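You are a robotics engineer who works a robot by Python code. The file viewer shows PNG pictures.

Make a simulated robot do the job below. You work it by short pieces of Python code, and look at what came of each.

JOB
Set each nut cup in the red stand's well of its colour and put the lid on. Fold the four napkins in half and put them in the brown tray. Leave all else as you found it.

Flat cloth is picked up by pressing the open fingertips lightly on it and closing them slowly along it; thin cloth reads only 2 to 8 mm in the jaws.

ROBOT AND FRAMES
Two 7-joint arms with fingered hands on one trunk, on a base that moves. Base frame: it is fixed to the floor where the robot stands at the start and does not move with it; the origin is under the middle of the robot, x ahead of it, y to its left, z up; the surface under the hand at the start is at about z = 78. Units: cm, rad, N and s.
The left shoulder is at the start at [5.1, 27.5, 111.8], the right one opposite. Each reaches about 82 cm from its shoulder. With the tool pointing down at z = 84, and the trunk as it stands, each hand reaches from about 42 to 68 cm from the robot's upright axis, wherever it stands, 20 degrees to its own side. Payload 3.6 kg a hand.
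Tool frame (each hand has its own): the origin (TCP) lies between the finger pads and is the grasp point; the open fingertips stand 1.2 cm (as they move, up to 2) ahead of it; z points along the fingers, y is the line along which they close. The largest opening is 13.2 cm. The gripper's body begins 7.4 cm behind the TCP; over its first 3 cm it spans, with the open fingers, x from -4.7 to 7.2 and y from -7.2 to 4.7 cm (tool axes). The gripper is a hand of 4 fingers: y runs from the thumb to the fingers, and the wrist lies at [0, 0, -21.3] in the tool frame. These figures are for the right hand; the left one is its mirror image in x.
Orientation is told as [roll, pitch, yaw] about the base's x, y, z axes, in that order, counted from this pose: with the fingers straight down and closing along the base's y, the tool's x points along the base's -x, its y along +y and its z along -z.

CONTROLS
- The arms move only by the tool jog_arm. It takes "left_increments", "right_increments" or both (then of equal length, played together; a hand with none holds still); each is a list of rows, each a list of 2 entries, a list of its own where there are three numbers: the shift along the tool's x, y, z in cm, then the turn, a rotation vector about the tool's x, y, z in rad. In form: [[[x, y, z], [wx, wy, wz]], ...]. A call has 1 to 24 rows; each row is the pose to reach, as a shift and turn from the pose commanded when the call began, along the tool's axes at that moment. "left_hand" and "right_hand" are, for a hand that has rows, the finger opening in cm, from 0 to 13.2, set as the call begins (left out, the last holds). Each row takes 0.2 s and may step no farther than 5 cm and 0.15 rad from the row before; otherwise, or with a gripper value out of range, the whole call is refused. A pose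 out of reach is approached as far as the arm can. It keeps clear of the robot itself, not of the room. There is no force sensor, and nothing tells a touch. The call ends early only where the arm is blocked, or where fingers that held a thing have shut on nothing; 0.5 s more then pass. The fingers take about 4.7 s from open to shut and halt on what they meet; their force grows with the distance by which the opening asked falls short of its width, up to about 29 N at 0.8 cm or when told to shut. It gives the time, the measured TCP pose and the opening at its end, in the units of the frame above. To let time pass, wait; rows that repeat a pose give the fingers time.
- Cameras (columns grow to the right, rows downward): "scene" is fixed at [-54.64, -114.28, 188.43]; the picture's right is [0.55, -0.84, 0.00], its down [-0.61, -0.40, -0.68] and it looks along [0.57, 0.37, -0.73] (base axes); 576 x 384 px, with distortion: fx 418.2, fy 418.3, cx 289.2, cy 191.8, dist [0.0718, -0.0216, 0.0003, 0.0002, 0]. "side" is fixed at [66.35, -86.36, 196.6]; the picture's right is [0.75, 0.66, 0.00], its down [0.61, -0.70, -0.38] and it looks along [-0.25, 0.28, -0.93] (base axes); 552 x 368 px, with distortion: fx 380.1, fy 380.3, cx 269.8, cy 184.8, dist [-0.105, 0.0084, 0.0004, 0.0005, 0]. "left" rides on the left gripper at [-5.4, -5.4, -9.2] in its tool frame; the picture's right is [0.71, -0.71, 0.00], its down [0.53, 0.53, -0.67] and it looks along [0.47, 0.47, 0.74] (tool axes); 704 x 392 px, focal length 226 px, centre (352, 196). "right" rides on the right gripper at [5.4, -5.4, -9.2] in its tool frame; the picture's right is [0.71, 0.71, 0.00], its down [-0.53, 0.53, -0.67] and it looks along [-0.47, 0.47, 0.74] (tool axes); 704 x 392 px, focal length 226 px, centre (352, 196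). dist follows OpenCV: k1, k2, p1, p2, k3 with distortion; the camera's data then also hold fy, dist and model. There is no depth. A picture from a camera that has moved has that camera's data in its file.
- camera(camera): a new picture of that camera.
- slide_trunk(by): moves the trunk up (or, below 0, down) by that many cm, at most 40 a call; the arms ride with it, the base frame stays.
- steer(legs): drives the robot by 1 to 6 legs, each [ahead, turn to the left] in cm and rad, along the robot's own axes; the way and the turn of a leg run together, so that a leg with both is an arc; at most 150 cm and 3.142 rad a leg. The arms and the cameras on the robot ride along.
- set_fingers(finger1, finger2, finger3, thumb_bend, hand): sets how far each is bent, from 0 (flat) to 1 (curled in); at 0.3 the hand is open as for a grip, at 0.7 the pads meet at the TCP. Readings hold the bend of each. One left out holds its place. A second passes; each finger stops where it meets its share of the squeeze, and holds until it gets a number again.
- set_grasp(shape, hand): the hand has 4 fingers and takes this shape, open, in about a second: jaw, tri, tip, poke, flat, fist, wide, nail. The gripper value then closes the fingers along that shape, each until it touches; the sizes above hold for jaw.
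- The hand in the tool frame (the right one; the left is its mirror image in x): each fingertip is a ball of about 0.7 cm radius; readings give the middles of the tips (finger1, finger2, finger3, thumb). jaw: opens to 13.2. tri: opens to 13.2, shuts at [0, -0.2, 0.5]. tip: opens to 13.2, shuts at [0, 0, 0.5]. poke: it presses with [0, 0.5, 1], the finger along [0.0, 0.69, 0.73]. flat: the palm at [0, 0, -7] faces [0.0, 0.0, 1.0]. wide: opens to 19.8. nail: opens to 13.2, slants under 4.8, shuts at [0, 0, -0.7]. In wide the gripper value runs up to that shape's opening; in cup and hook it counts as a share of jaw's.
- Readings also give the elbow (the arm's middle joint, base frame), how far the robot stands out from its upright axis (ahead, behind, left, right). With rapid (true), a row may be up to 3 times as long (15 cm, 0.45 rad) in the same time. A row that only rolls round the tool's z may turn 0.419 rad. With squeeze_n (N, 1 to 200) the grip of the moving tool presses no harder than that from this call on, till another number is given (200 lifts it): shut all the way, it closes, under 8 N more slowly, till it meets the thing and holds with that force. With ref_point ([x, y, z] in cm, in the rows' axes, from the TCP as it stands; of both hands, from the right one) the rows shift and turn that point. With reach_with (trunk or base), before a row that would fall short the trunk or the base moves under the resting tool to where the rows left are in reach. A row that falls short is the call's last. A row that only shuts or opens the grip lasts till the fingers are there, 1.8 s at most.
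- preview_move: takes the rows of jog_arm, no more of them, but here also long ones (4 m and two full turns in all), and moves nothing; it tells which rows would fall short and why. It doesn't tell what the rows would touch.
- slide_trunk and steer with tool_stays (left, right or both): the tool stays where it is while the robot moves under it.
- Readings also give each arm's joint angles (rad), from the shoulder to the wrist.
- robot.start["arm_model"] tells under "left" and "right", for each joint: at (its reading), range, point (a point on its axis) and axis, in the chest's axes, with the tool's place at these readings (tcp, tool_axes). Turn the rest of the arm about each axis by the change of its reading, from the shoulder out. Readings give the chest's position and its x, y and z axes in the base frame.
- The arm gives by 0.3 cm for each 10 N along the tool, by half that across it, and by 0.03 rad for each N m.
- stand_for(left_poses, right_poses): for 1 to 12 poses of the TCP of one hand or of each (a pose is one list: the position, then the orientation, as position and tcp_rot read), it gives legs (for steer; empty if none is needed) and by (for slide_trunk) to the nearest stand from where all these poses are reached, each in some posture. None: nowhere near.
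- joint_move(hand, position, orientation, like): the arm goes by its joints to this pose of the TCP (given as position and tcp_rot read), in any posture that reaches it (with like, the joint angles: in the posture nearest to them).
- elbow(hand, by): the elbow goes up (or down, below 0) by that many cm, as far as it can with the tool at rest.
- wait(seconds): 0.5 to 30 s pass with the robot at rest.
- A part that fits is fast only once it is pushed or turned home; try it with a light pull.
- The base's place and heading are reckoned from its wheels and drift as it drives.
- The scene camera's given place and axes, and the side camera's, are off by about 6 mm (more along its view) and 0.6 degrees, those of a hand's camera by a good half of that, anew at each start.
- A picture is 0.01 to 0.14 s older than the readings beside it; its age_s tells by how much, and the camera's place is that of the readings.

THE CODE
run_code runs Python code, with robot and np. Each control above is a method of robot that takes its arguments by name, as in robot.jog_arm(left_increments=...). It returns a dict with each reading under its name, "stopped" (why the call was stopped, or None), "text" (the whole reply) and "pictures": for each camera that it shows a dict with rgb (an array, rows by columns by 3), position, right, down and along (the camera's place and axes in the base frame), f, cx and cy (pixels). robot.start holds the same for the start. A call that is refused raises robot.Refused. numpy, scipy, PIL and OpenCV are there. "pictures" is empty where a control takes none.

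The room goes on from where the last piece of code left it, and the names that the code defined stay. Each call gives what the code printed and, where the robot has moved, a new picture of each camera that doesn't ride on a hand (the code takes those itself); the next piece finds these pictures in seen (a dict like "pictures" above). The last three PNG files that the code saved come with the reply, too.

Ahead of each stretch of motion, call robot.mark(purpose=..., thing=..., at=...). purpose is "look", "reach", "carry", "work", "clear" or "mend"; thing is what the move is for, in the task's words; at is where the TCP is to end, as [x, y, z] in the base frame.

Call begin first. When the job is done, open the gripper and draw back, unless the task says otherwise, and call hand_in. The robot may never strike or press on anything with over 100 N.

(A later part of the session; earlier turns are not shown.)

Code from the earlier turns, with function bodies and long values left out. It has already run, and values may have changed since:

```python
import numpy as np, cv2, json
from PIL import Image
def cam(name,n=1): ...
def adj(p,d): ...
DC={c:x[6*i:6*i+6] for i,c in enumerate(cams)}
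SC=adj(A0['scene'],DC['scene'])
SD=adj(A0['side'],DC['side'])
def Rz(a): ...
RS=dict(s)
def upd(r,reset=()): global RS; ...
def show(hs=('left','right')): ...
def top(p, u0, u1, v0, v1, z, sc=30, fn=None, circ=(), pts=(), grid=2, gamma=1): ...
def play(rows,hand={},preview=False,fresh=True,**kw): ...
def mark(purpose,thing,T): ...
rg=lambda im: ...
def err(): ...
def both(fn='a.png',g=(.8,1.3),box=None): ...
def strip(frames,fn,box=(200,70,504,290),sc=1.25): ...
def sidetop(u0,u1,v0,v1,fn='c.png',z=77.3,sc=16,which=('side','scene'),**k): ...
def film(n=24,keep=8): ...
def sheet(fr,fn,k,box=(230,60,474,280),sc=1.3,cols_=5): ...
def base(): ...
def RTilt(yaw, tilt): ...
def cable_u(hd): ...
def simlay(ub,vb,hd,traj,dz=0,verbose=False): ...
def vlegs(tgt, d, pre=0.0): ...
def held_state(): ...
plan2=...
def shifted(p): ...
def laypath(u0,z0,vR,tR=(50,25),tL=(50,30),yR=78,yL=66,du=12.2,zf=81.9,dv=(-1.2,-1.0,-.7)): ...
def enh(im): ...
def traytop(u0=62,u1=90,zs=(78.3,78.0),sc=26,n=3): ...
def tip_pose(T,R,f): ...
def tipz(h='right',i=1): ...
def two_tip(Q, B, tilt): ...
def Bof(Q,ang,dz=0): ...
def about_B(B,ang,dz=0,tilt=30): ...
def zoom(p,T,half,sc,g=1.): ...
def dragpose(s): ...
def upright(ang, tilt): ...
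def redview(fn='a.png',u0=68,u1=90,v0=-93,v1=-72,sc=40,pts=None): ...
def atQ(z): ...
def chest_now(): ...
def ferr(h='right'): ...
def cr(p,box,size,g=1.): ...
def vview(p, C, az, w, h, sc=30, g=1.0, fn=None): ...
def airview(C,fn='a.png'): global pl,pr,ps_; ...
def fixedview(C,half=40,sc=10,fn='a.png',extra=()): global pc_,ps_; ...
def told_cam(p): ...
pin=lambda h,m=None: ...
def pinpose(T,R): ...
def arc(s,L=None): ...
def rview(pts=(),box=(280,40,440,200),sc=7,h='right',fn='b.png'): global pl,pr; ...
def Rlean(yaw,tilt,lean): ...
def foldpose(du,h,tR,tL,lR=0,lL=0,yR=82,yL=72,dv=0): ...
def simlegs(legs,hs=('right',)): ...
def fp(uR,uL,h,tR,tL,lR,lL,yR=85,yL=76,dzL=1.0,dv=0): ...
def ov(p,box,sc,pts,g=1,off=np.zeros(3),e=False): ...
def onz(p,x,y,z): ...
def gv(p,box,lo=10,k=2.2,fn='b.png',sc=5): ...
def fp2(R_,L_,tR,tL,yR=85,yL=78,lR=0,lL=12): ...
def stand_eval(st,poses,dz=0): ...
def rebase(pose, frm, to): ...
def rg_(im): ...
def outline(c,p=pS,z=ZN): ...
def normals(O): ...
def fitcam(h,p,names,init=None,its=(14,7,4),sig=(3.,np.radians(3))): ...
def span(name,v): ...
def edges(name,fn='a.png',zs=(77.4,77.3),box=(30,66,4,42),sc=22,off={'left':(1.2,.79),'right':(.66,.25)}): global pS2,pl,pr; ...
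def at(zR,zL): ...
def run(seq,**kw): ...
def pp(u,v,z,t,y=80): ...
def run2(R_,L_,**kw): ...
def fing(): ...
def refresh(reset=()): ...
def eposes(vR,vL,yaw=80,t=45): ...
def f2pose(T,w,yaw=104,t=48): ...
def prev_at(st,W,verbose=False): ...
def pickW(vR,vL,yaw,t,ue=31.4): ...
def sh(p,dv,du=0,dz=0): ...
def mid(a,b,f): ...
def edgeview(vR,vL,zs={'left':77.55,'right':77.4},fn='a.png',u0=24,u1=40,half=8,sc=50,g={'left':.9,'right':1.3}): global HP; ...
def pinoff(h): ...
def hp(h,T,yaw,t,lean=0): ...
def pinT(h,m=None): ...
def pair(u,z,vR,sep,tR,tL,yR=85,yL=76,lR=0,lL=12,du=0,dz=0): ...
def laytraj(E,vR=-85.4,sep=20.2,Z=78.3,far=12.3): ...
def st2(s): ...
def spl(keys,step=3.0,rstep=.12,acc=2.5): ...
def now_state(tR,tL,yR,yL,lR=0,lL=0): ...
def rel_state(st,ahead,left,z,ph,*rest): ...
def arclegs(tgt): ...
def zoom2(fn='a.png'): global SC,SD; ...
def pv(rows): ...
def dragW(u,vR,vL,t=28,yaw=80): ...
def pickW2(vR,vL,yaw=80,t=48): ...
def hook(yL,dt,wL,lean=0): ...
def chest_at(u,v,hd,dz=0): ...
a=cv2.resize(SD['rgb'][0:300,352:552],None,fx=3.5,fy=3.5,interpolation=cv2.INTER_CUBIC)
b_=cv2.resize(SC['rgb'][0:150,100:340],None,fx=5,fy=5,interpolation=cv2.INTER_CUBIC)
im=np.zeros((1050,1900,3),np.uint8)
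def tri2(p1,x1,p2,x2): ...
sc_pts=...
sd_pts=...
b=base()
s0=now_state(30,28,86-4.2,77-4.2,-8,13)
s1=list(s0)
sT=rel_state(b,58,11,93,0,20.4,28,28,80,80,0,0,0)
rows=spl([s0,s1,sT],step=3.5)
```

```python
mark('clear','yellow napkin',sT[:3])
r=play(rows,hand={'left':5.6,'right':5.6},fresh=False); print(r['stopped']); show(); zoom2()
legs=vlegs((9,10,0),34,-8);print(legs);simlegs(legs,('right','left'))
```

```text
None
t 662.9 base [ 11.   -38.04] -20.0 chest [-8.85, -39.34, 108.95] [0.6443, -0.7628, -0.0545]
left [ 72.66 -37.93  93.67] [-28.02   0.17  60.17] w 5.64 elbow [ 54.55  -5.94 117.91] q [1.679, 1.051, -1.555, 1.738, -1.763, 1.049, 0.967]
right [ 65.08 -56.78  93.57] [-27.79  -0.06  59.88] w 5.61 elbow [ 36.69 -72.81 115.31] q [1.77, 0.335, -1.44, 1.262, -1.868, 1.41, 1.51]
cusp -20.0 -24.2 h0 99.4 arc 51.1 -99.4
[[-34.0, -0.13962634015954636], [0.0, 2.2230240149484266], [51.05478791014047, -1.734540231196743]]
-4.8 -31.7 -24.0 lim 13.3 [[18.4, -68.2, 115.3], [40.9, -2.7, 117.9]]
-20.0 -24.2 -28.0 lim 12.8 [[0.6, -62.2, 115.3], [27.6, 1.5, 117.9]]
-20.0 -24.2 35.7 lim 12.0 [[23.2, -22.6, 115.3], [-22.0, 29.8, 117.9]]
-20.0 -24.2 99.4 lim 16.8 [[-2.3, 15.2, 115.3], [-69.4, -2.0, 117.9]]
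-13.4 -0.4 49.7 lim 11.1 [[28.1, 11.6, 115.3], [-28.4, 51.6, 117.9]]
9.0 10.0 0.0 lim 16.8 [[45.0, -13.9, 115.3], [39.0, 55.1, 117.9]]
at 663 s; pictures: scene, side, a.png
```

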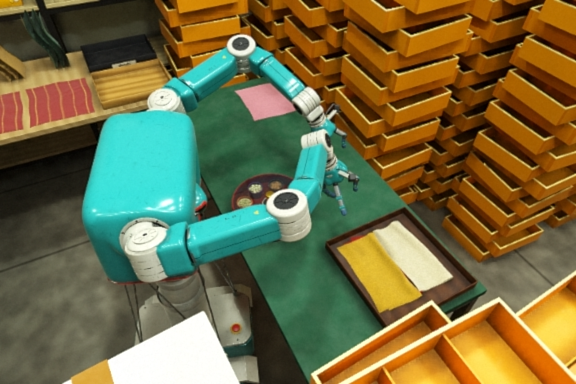

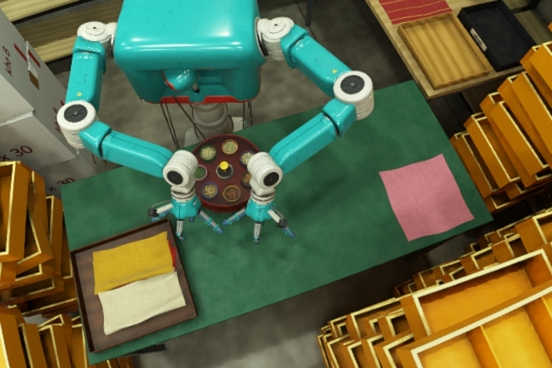

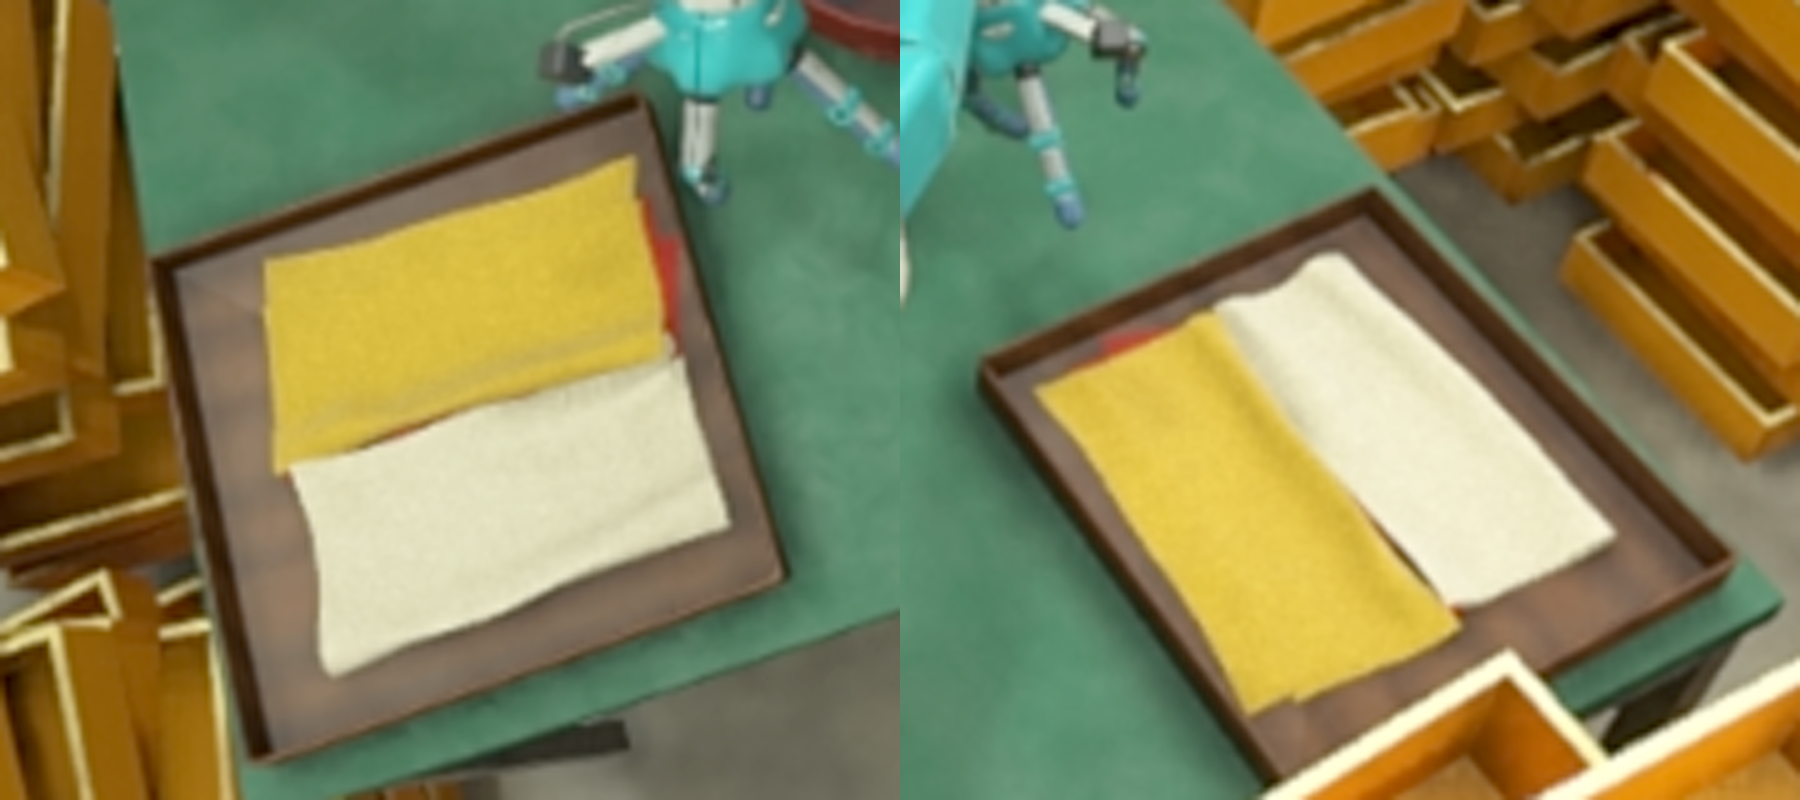

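```python
for px in [(45,55),(20,75),(5,60),(60,50),(100,70),(85,47),(0,95),(0,132),(90,112)]: print(px,onz(SC,*px,75).round(0),onz(SC,*px,92).round(0))
legs=vlegs((9,10,0),44,-8);print(legs);simlegs(legs,('right','left'))
u,v,h=base();h=np.radians(h);rl=Rz(-h)@(tipz('left',0)-[u,v,0]);print(rl)
for L,a in legs:
    for k in range(6):
        ch_=L/6*np.sinc(a/6/2/np.pi);u+=ch_*np.cos(h+a/12);v+=ch_*np.sin(h+a/12);h+=a/6
        print((Rz(h)@rl+[u,v,0]).round(0),end=' ')
```

```text
(45, 55) [-10. 111.  75.] [-7. 75. 92.]
(20, 75) [-22.  95.  75.] [-18.  62.  92.]
(5, 60) [-28. 113.  75.] [-22.  77.  92.]
(60, 50) [ -2. 113.  75.] [-1. 77. 92.]
(100, 70) [12. 85. 75.] [12. 53. 92.]
(85, 47) [ 10. 111.  75.] [10. 76. 92.]
(0, 95) [-32.  81.  75.] [-25.  50.  92.]
(0, 132) [-33.  52.  75.] [-26.  26.  92.]
(90, 112) [ 2. 51. 75.] [ 3. 25. 92.]
cusp -29.2 -20.2 h0 76.6 arc 52.5 -76.6
[[-44.0, -0.13962634015954636], [0.0, 1.8262398399622786], [52.47988518172893, -1.337756056210595]]
-9.4 -29.8 -24.0 lim 13.3 [[13.8, -66.3, 115.3], [36.3, -0.8, 117.9]]
-29.2 -20.2 -28.0 lim 12.8 [[-8.6, -58.2, 115.3], [18.4, 5.6, 117.9]]
-29.2 -20.2 24.3 lim 13.6 [[13.5, -27.1, 115.3], [-20.4, 33.2, 117.9]]
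-29.2 -20.2 76.6 lim 12.5 [[2.4, 9.4, 115.3], [-66.1, 19.4, 117.9]]
-15.3 1.5 38.3 lim 11.8 [[27.8, 5.1, 115.3], [-19.8, 55.5, 117.9]]
9.0 10.0 0.0 lim 16.8 [[45.0, -13.9, 115.3], [39.0, 55.1, 117.9]]
[59.18 30.32 94.16]
[ 70. -29.  94.] [ 64. -28.  94.] [ 57. -26.  94.] [ 50. -25.  94.] [ 44. -23.  94.] [ 37. -21.  94.] [35. -1. 94.] [26. 17. 94.] [12. 32. 94.] [-5. 42. 94.] [-25.  46.  94.] [-45.  44.  94.] [-27.  55.  94.] [-8. 61. 94.] [12. 62. 94.] [32. 59. 94.] [51. 52. 94.] [68. 40. 94.]
at 663 s; pictures: none, as the robot has not moved
```

```python
mark('reach','pink napkin',[67,21,93])
r=upd(robot.steer(legs=legs),('left','right'));print(r['stopped']);show()
ps=both('b.png')
Image.fromarray(np.hstack([top(ps[0],56,94,16,46,77.5,22,None,grid=2,gamma=.9),top(ps[1],56,94,0,30,77.4,22,None,grid=2,gamma=1.4)])).save('c.png')
```

```text
None
t 673.7 base [ 8.87 12.63] -0.7 chest [15.08, 5.68, 108.94] [0.8584, -0.5101, -0.0544]
left [67.42 32.87 93.77] [-27.9    0.    79.08] w 5.64 elbow [ 39.87  57.17 117.91] q [1.679, 1.049, -1.552, 1.735, -1.761, 1.054, 0.96]
right [66.38 12.59 93.54] [-27.79  -0.06  79.08] w 5.61 elbow [ 44.68 -11.85 115.19] q [1.768, 0.333, -1.44, 1.26, -1.869, 1.41, 1.51]
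at 674 s; pictures: scene, side, b.png, c.png
```

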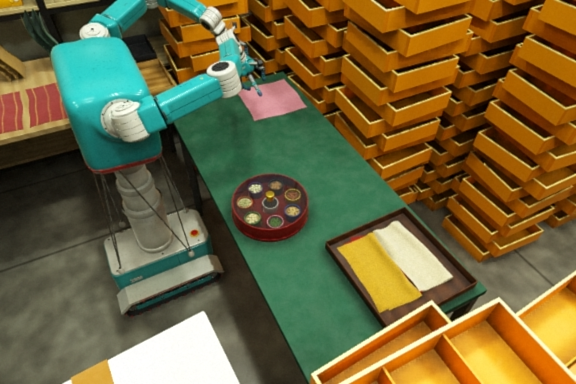

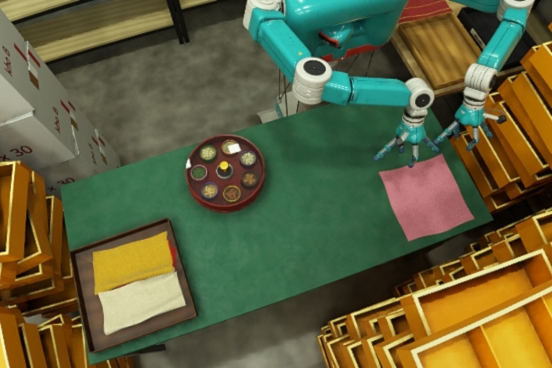

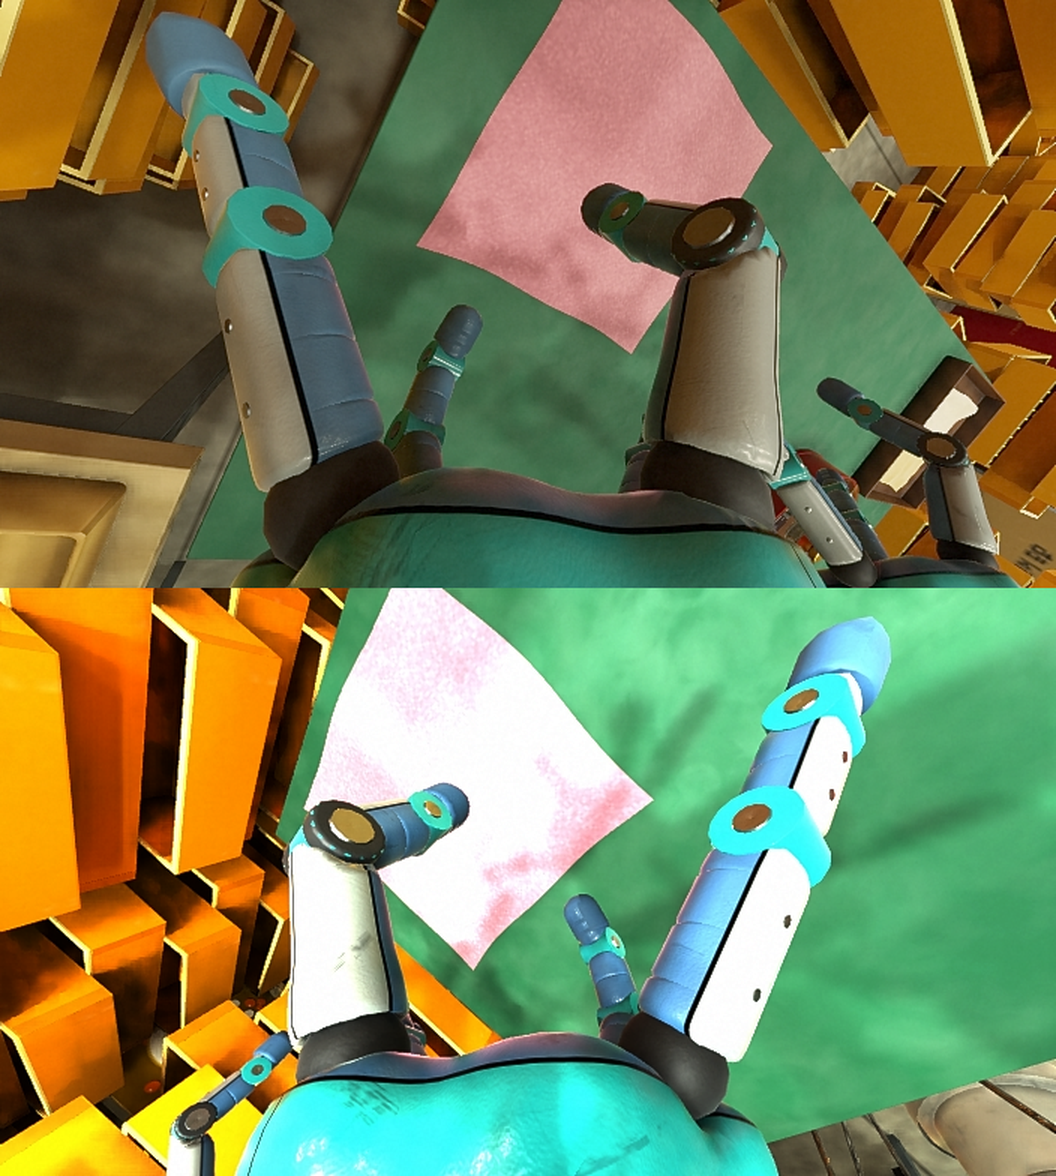

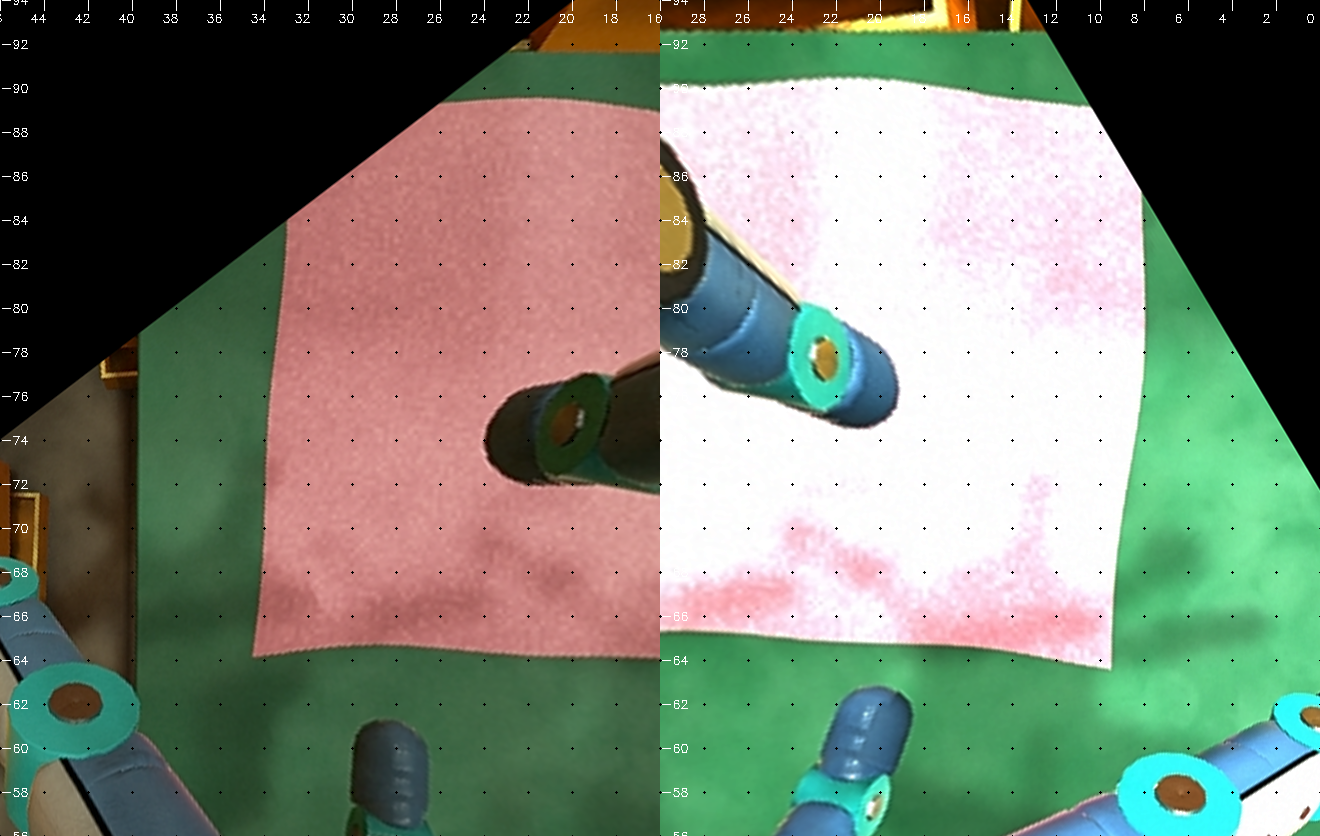

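```python
UV={'left':(70.6,31.4),'right':(70.6,11.6)};ZC={'left':78.3,'right':78.5}
W={h:[f2pose([UV[h][0]-1,UV[h][1],84],5.6,79,28),f2pose([*UV[h],80.2],5.6,79,28),f2pose([*UV[h],ZC[h]-.35],5.6,79,28)] for h in UV}
rows=plan2(W,step=2.2,acc=3.5);print(len(rows['left']),pv(rows))
b=base();print(simlay(b[0],b[1],b[2],W,verbose=True))
print({k:v for k,v in RS.items() if 'stand' in k or 'out' in k})
```

```text
10 every row is in reach
right [72.4  11.06 86.08] 0.0 [ 1.64  0.2  -1.5   0.89 -1.92  1.22  1.3 ] [ 44.41  -9.02 109.8 ]
right [73.4  11.06 82.28] 0.0 [ 1.58  0.12 -1.52  0.73 -1.94  1.15  1.24] [ 43.8   -7.24 107.24]
right [73.4  11.06 80.23] 0.0 [ 1.55  0.09 -1.53  0.68 -1.95  1.11  1.24] [ 43.45  -6.63 105.97]
left [72.4  30.86 86.08] 0.0 [ 1.56  0.83 -1.59  1.42 -1.82  0.93  0.88] [ 42.99  52.52 112.85]
left [73.4  30.86 82.28] 0.0 [ 1.5   0.76 -1.61  1.33 -1.84  0.87  0.86] [ 43.52  51.38 110.49]
left [73.4  30.86 80.03] 0.0 [ 1.47  0.74 -1.62  1.3  -1.87  0.83  0.87] [ 43.63  50.99 109.2 ]
{'right': (np.float64(0.0), array([0.89, 0.73, 0.68]), np.float64(-9.0)), 'left': (np.float64(0.0), array([1.42, 1.33, 1.3 ]), np.float64(51.0))}
{'stands out': [62.0, 25.0, 52.0, 34.0], "left joints allow a turn about the tool's z of": [4.014, -2.094], "right joints allow a turn about the tool's z of": [1.571, -4.538]}
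at 674 s; pictures: scene, side
```

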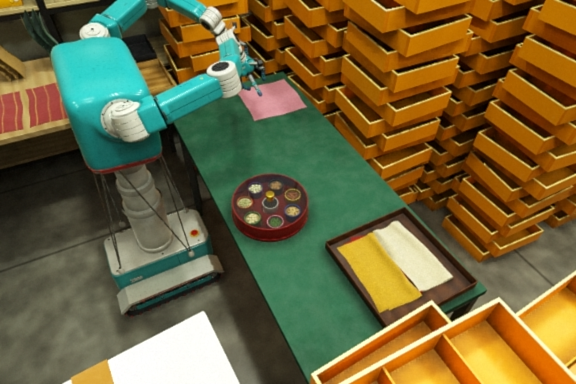

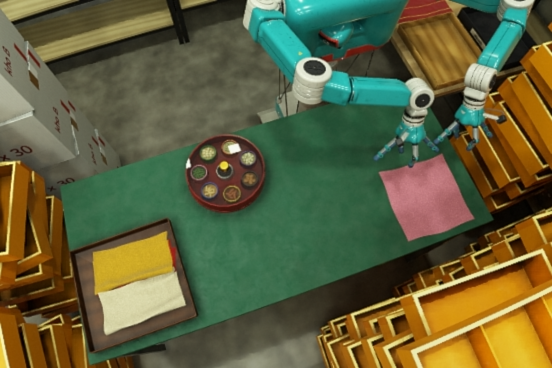

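```python
mark('reach','pink napkin',[73.4,21,80.1])
r=play(rows,fresh=False);print(r['stopped']);show()
for h in('left','right'): print(h,tipz(h,1),ferr(h))
ps=both('b.png')
```

```text
None
t 676.1 base [ 8.86 12.62] -0.7 chest [14.97, 5.75, 108.98] [0.8588, -0.5095, -0.0531]
left [73.31 30.93 80.27] [-27.9    0.    79.19] w 5.64 elbow [ 43.74  51.43 109.21] q [1.459, 0.757, -1.597, 1.33, -1.888, 0.859, 0.88]
right [73.29 11.15 80.46] [-27.79   0.    78.96] w 5.58 elbow [ 43.69  -6.9  106.18] q [1.557, 0.096, -1.525, 0.709, -1.946, 1.127, 1.248]
tips [[74.74, 40.05, 80.79], [70.56, 31.42, 78.38], [71.13, 21.64, 81.03], [76.53, 30.27, 81.45]] err [-0.09  0.08  0.24] [-0.1  -0.09 -0.17]
left [70.56 31.42 78.38] None
tips [[71.03, 1.78, 81.32], [70.55, 11.75, 78.53], [74.79, 20.7, 81.29], [76.45, 10.52, 81.6]] err [-0.11  0.09  0.23] [-0.21  0.02  0.03]
right [70.55 11.75 78.53] None
at 676 s; pictures: scene, side, b.png
```

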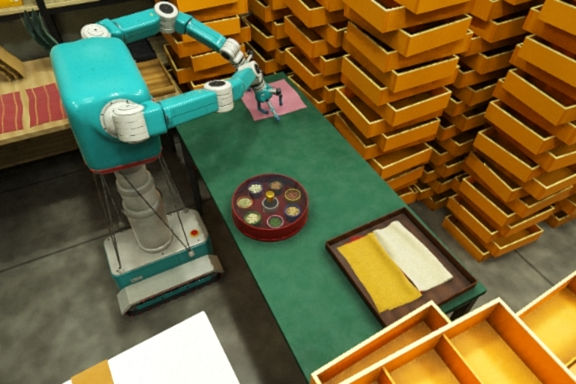

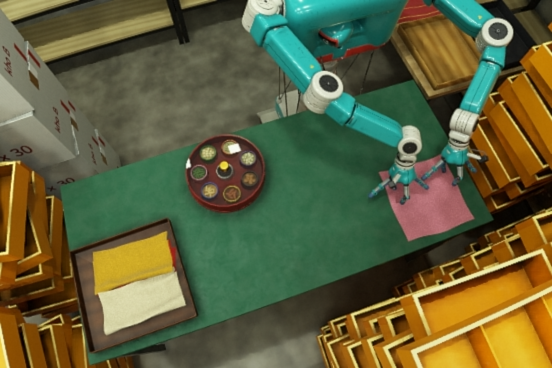

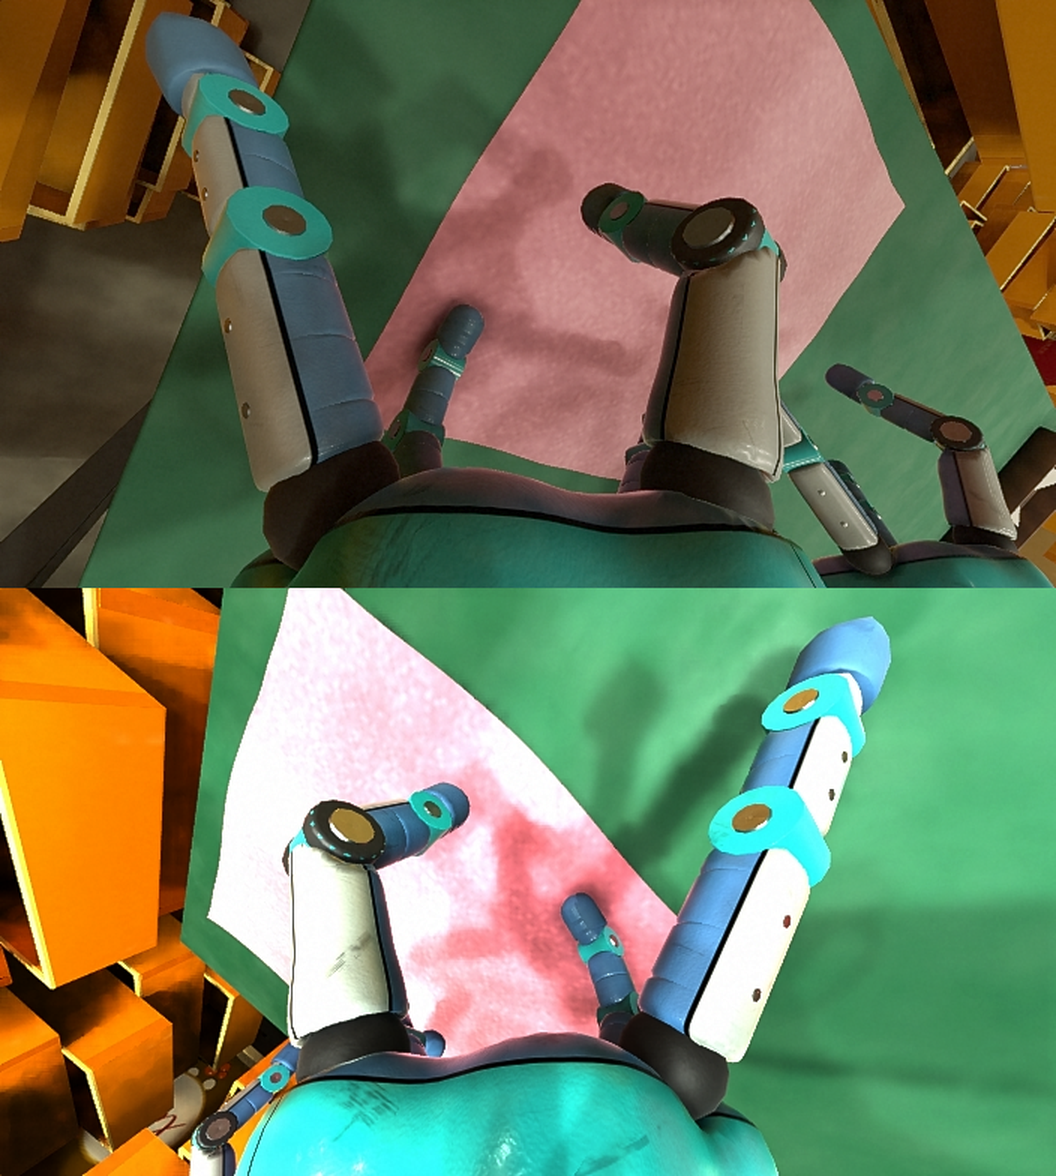

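```python
mark('work','pink napkin',[40.3,21.4,80.3])
r=upd(robot.steer(legs=[[-33.0,0.0]]),('left','right'));print(r['stopped']);show()
for h in('left','right'): print(h,tipz(h,1))
SD=adj(cam('side',4),DC['side']);SC=adj(cam('scene',4),DC['scene'])
Image.fromarray(np.hstack([top(SD,24,64,2,46,77.3,20,None,grid=2),top(SC,24,64,2,46,77.3,20,None,grid=2)])).save('a.png')
ps=both('b.png')
Image.fromarray(np.hstack([top(ps[0],26,60,16,42,77.55,26,None,grid=2,gamma=.9),top(ps[1],26,60,2,28,77.6,26,None,grid=2,gamma=1.4)])).save('c.png')
```

```text
None
t 678.3 base [-23.86  12.65] -1.2 chest [-13.16, 22.36, 108.96] [0.8561, -0.514, -0.0539]
left [40.85 30.9  80.33] [-28.07   0.    78.73] w 5.68 elbow [ 11.22  51.6  109.2 ] q [1.459, 0.756, -1.595, 1.328, -1.89, 0.857, 0.88]
right [40.76 11.09 80.59] [-28.19  -0.11  78.68] w 5.64 elbow [ 10.89  -6.89 106.29] q [1.56, 0.098, -1.525, 0.712, -1.951, 1.126, 1.253]
left [38.08 31.45 78.27]
right [38.05 11.62 78.57]
at 678 s; pictures: scene, side, a.png, b.png, c.png
```

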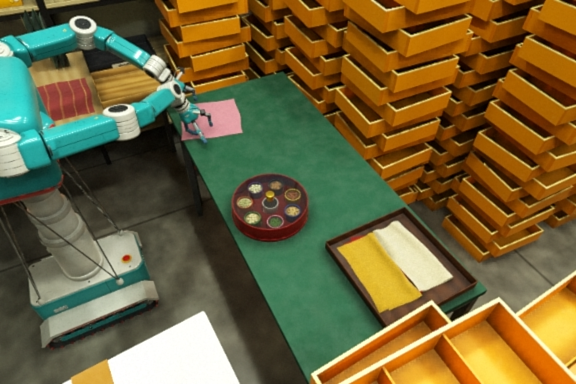

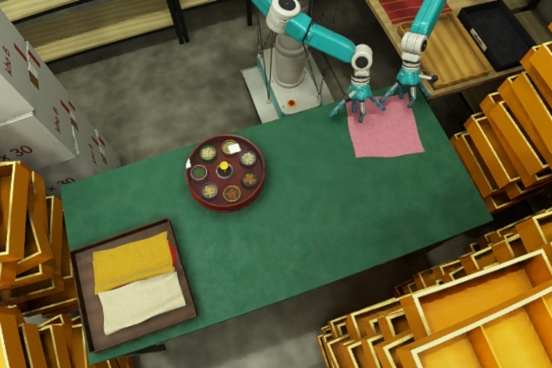

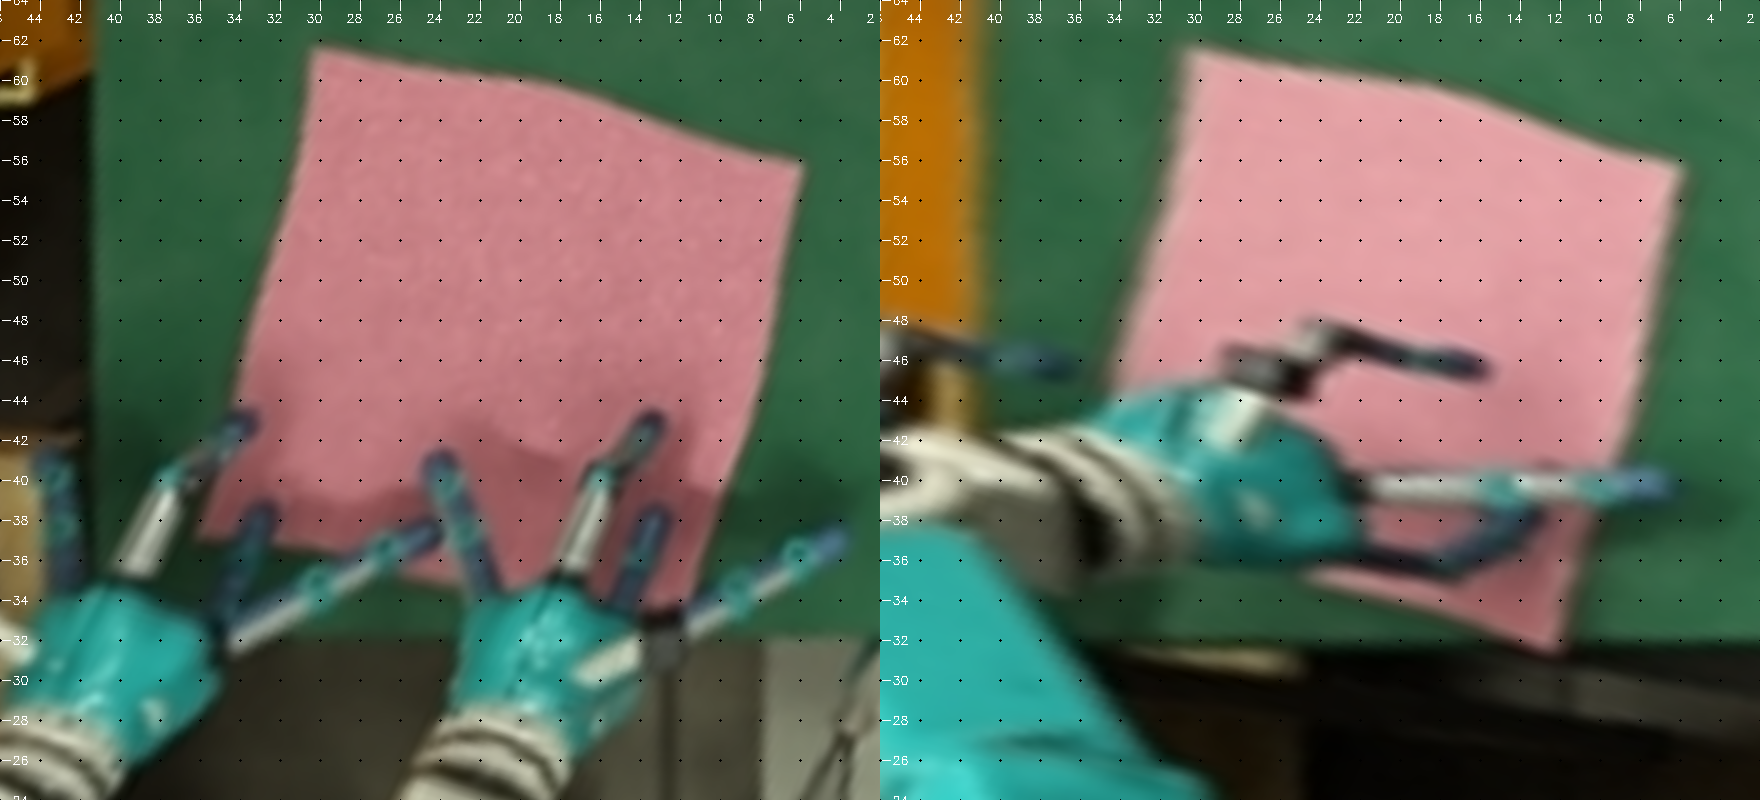

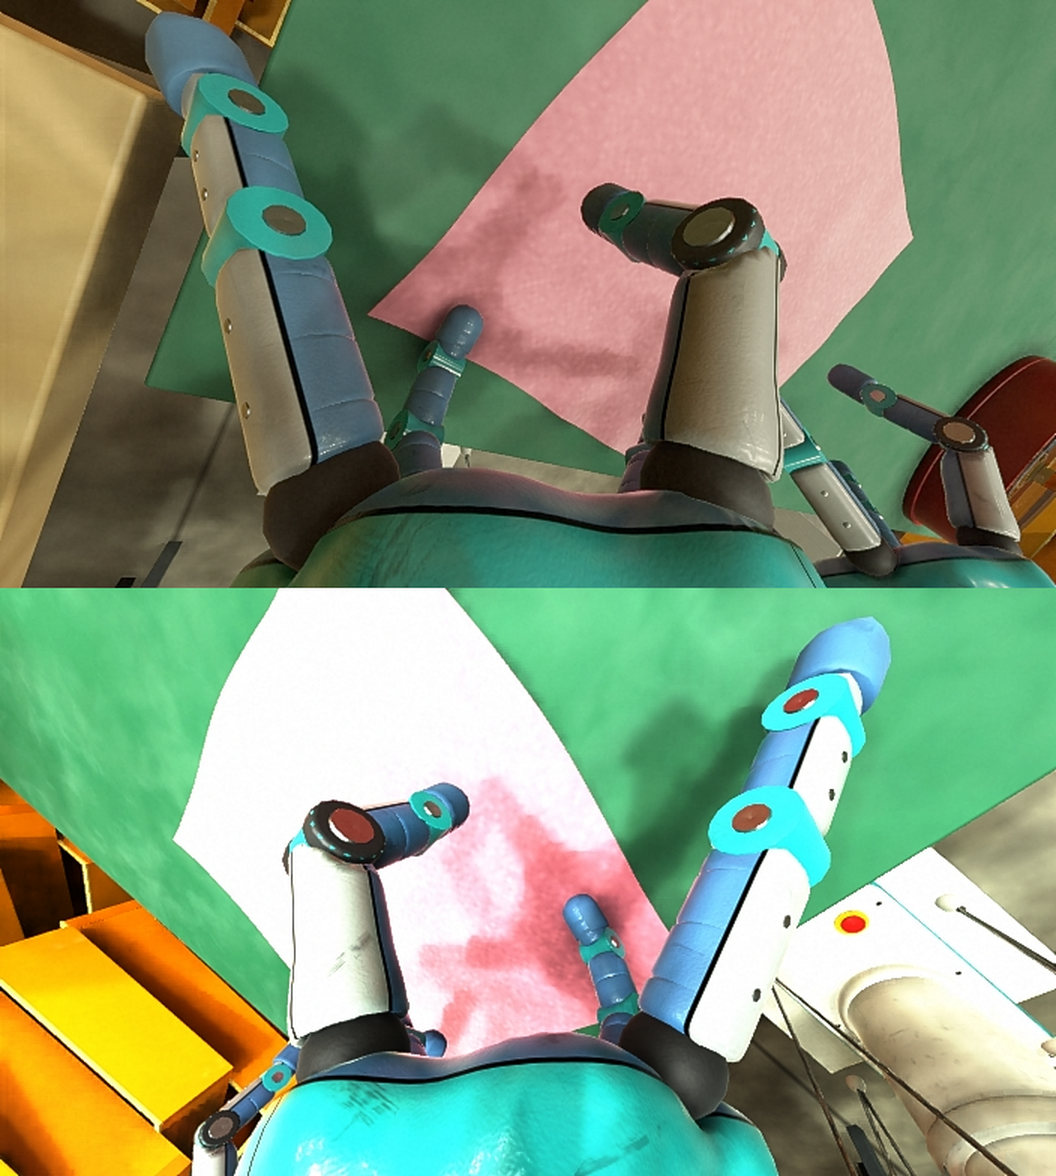

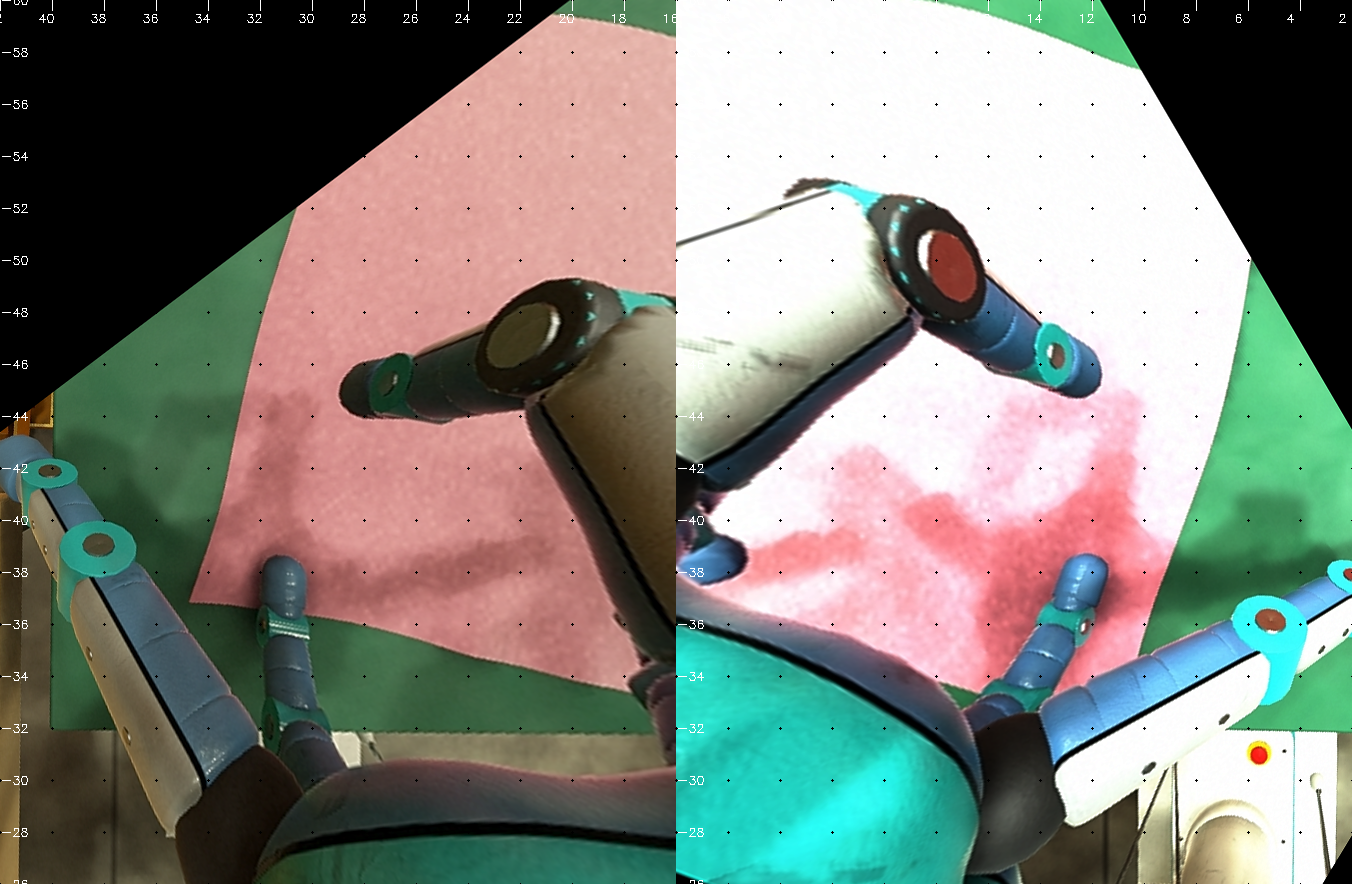

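```python
P0={h:tipz(h,1) for h in('left','right')}
P1={'left':np.array([42.5,30.6]),'right':np.array([41.0,10.8])};ZC={'left':78.3,'right':78.55}
c0=np.array([46.3,19.6]);c1=np.array([41.3,20.6]);Rr=Rz(np.radians(13.2))[:2,:2]
P2={h:Rr@(P1[h]-c0)+c1 for h in P1};print(P2)
def fp(uv,z,y=77): return f2pose([uv[0],uv[1],z],5.6,y,28)
rowsA={}
for h in P1:
    a=P0[h][:2];b_=P1[h];z=ZC[h]
    rowsA[h]=[fp(a,z+.5,78.7),fp(a+(b_-a)*.1,z+1.3,78.3),fp(a+(b_-a)*.5,z+1.7,77.5),fp(a+(b_-a)*.92,z+1.2),fp(b_,z+.3),fp(b_,z-.35)]
fr=[.04,.15,.3,.47,.64,.8,.92,1]
rowsB={h:[fp(P1[h]+(P2[h]-P1[h])*f,ZC[h]-.38) for f in fr] for h in P1}
rows={h:rowsA[h]+rowsB[h] for h in P1};print(pv(rows))
fL=np.array(RS['left_fingertips'][2]);fR=np.array(RS['right_fingertips'][2])
print([round(float(np.linalg.norm((a[0]+a[1]@fL)-(b_[0]+b_[1]@fR))),1) for a,b_ in zip(rows['left'],rows['right'])])
```

```text
{'left': array([35.09, 30.44]), 'right': array([38.15, 10.82])}
right hand would fall short: row 5, 6, 7, 8 (row 5: the arm is stretched; short by 1.0 cm and 0.0 rad; another posture of the arm reaches the last pos
[3.9, 3.9, 3.6, 3.2, 3.1, 3.1, 3.2, 3.7, 4.4, 5.1, 5.9, 6.6, 7.1, 7.5]
at 678 s; pictures: scene, side
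```

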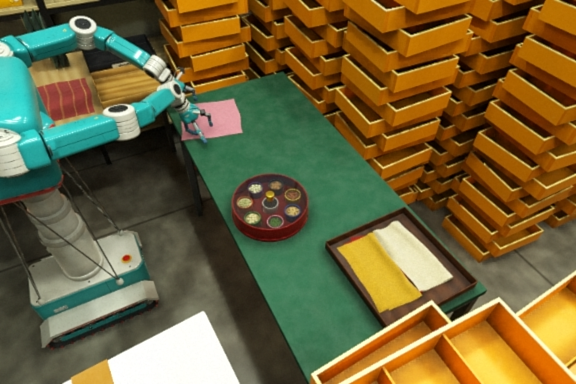

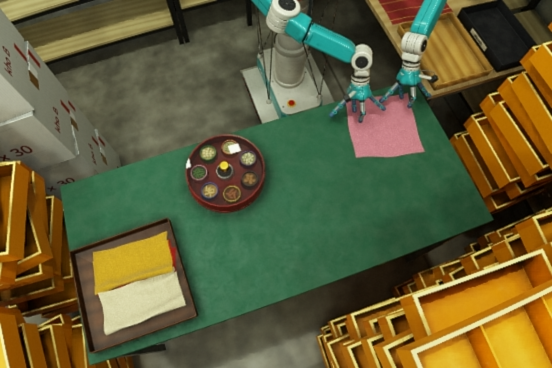

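```python
def fp(uv,z,y=77,t=37): return f2pose([uv[0],uv[1],z],5.6,y,t)
for h in P1:
    a=P0[h][:2];b_=P1[h];z=ZC[h]
    rowsA[h]=[fp(a,z+.5,78.7,28.5),fp(a+(b_-a)*.1,z+1.3,78.3,30.5),fp(a+(b_-a)*.5,z+1.7,77.5,34),fp(a+(b_-a)*.92,z+1.2,77,36.5),fp(b_,z+.3),fp(b_,z-.35)]
rowsB={h:[fp(P1[h]+(P2[h]-P1[h])*f,ZC[h]-.38) for f in fr] for h in P1}
rows={h:rowsA[h]+rowsB[h] for h in P1};print(pv(rows))
print([round(float(np.linalg.norm((a[0]+a[1]@fL)-(b_[0]+b_[1]@fR))),1) for a,b_ in zip(rows['left'],rows['right'])])
b=base();print(simlay(b[0],b[1],b[2],{h:[rows[h][5],rows[h][-1]] for h in rows},verbose=True))
```

```text
every row is in reach
[3.9, 3.9, 3.6, 3.2, 3.1, 3.1, 3.2, 3.7, 4.4, 5.1, 5.9, 6.6, 7.1, 7.5]
right [43.43 10.24 80.71] 0.0 [ 1.55  0.03 -1.59  0.59 -2.06  1.03  1.32] [  9.97  -5.29 105.37]
right [40.58 10.26 80.68] 0.0 [ 1.56  0.14 -1.63  0.88 -2.12  1.11  1.51] [ 11.06  -8.48 106.63]
left [44.93 30.04 80.46] 0.0 [ 1.43  0.7  -1.59  1.2  -2.01  0.7   0.87] [ 11.35  49.95 107.62]
left [37.52 29.88 80.43] 0.0 [ 1.41  0.86 -1.6   1.61 -2.27  0.82  1.21] [  9.57  54.46 108.76]
{'right': (np.float64(0.0), array([0.59, 0.88]), np.float64(-8.5)), 'left': (np.float64(0.0), array([1.2 , 1.61]), np.float64(50.0))}
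at 678 s; pictures: scene, side
```

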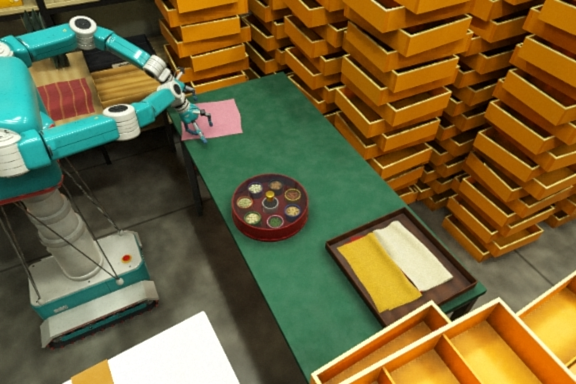

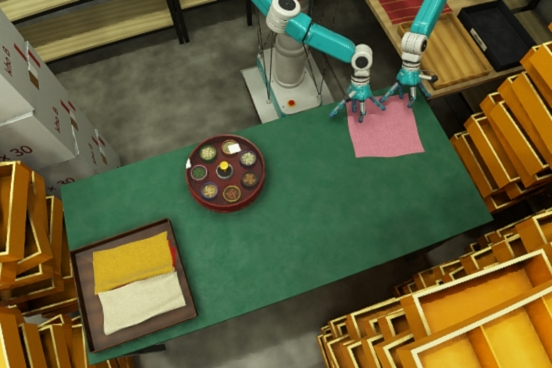

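```python
mark('mend','pink napkin',[44.2,20.1,80.6])
r=play(rowsA,fresh=False);print(r['stopped'])
for h in('left','right'): ferr(h)
mark('work','pink napkin',[39,20.1,80.6])
r=play(rowsB,fresh=False);print(r['stopped']);show()
for h in('left','right'): ferr(h)
SD=adj(cam('side',4),DC['side']);SC=adj(cam('scene',4),DC['scene'])
Image.fromarray(np.hstack([top(SD,24,64,2,46,77.3,20,None,grid=2),top(SC,24,64,2,46,77.3,20,None,grid=2)])).save('a.png')
ps=both('b.png')
Image.fromarray(np.hstack([top(ps[0],26,60,16,42,77.55,26,None,grid=2,gamma=.9),top(ps[1],26,60,2,28,77.6,26,None,grid=2,gamma=1.4)])).save('c.png')
```

```text
None
tips [[46.61, 38.93, 80.92], [42.6, 30.53, 78.24], [42.19, 20.83, 81.28], [47.84, 29.26, 82.26]] err [-0.07 -0.03  0.13] [-0.33  0.09  0.13]
tips [[40.59, 1.09, 81.7], [41.0, 10.82, 78.67], [44.98, 19.88, 81.64], [46.21, 9.67, 82.54]] err [-0.14  0.11  0.19] [-0.1   0.05 -0.13]
None
t 682.1 base [-23.86  12.65] -1.2 chest [-13.12, 22.34, 108.96] [0.8561, -0.5139, -0.0543]
left [37.64 29.89 80.63] [-37.3    0.11  76.9 ] w 5.58 elbow [  9.69  54.89 108.69] q [1.403, 0.86, -1.587, 1.623, -2.276, 0.833, 1.21]
right [40.78 10.26 80.89] [-37.13   0.    76.96] w 5.58 elbow [ 11.5   -8.72 107.  ] q [1.571, 0.166, -1.623, 0.92, -2.126, 1.119, 1.524]
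tips [[39.45, 38.63, 80.93], [35.4, 30.41, 78.25], [34.97, 20.72, 81.33], [40.6, 29.16, 82.33]] err [0.12 0.01 0.2 ] [0.3  0.15 0.01]
tips [[38.05, 1.01, 81.67], [38.43, 10.86, 78.44], [42.48, 19.79, 81.65], [43.69, 9.58, 82.54]] err [0.2  0.   0.21] [0.13 0.03 0.03]
at 682 s; pictures: scene, side, a.png, b.png, c.png
```

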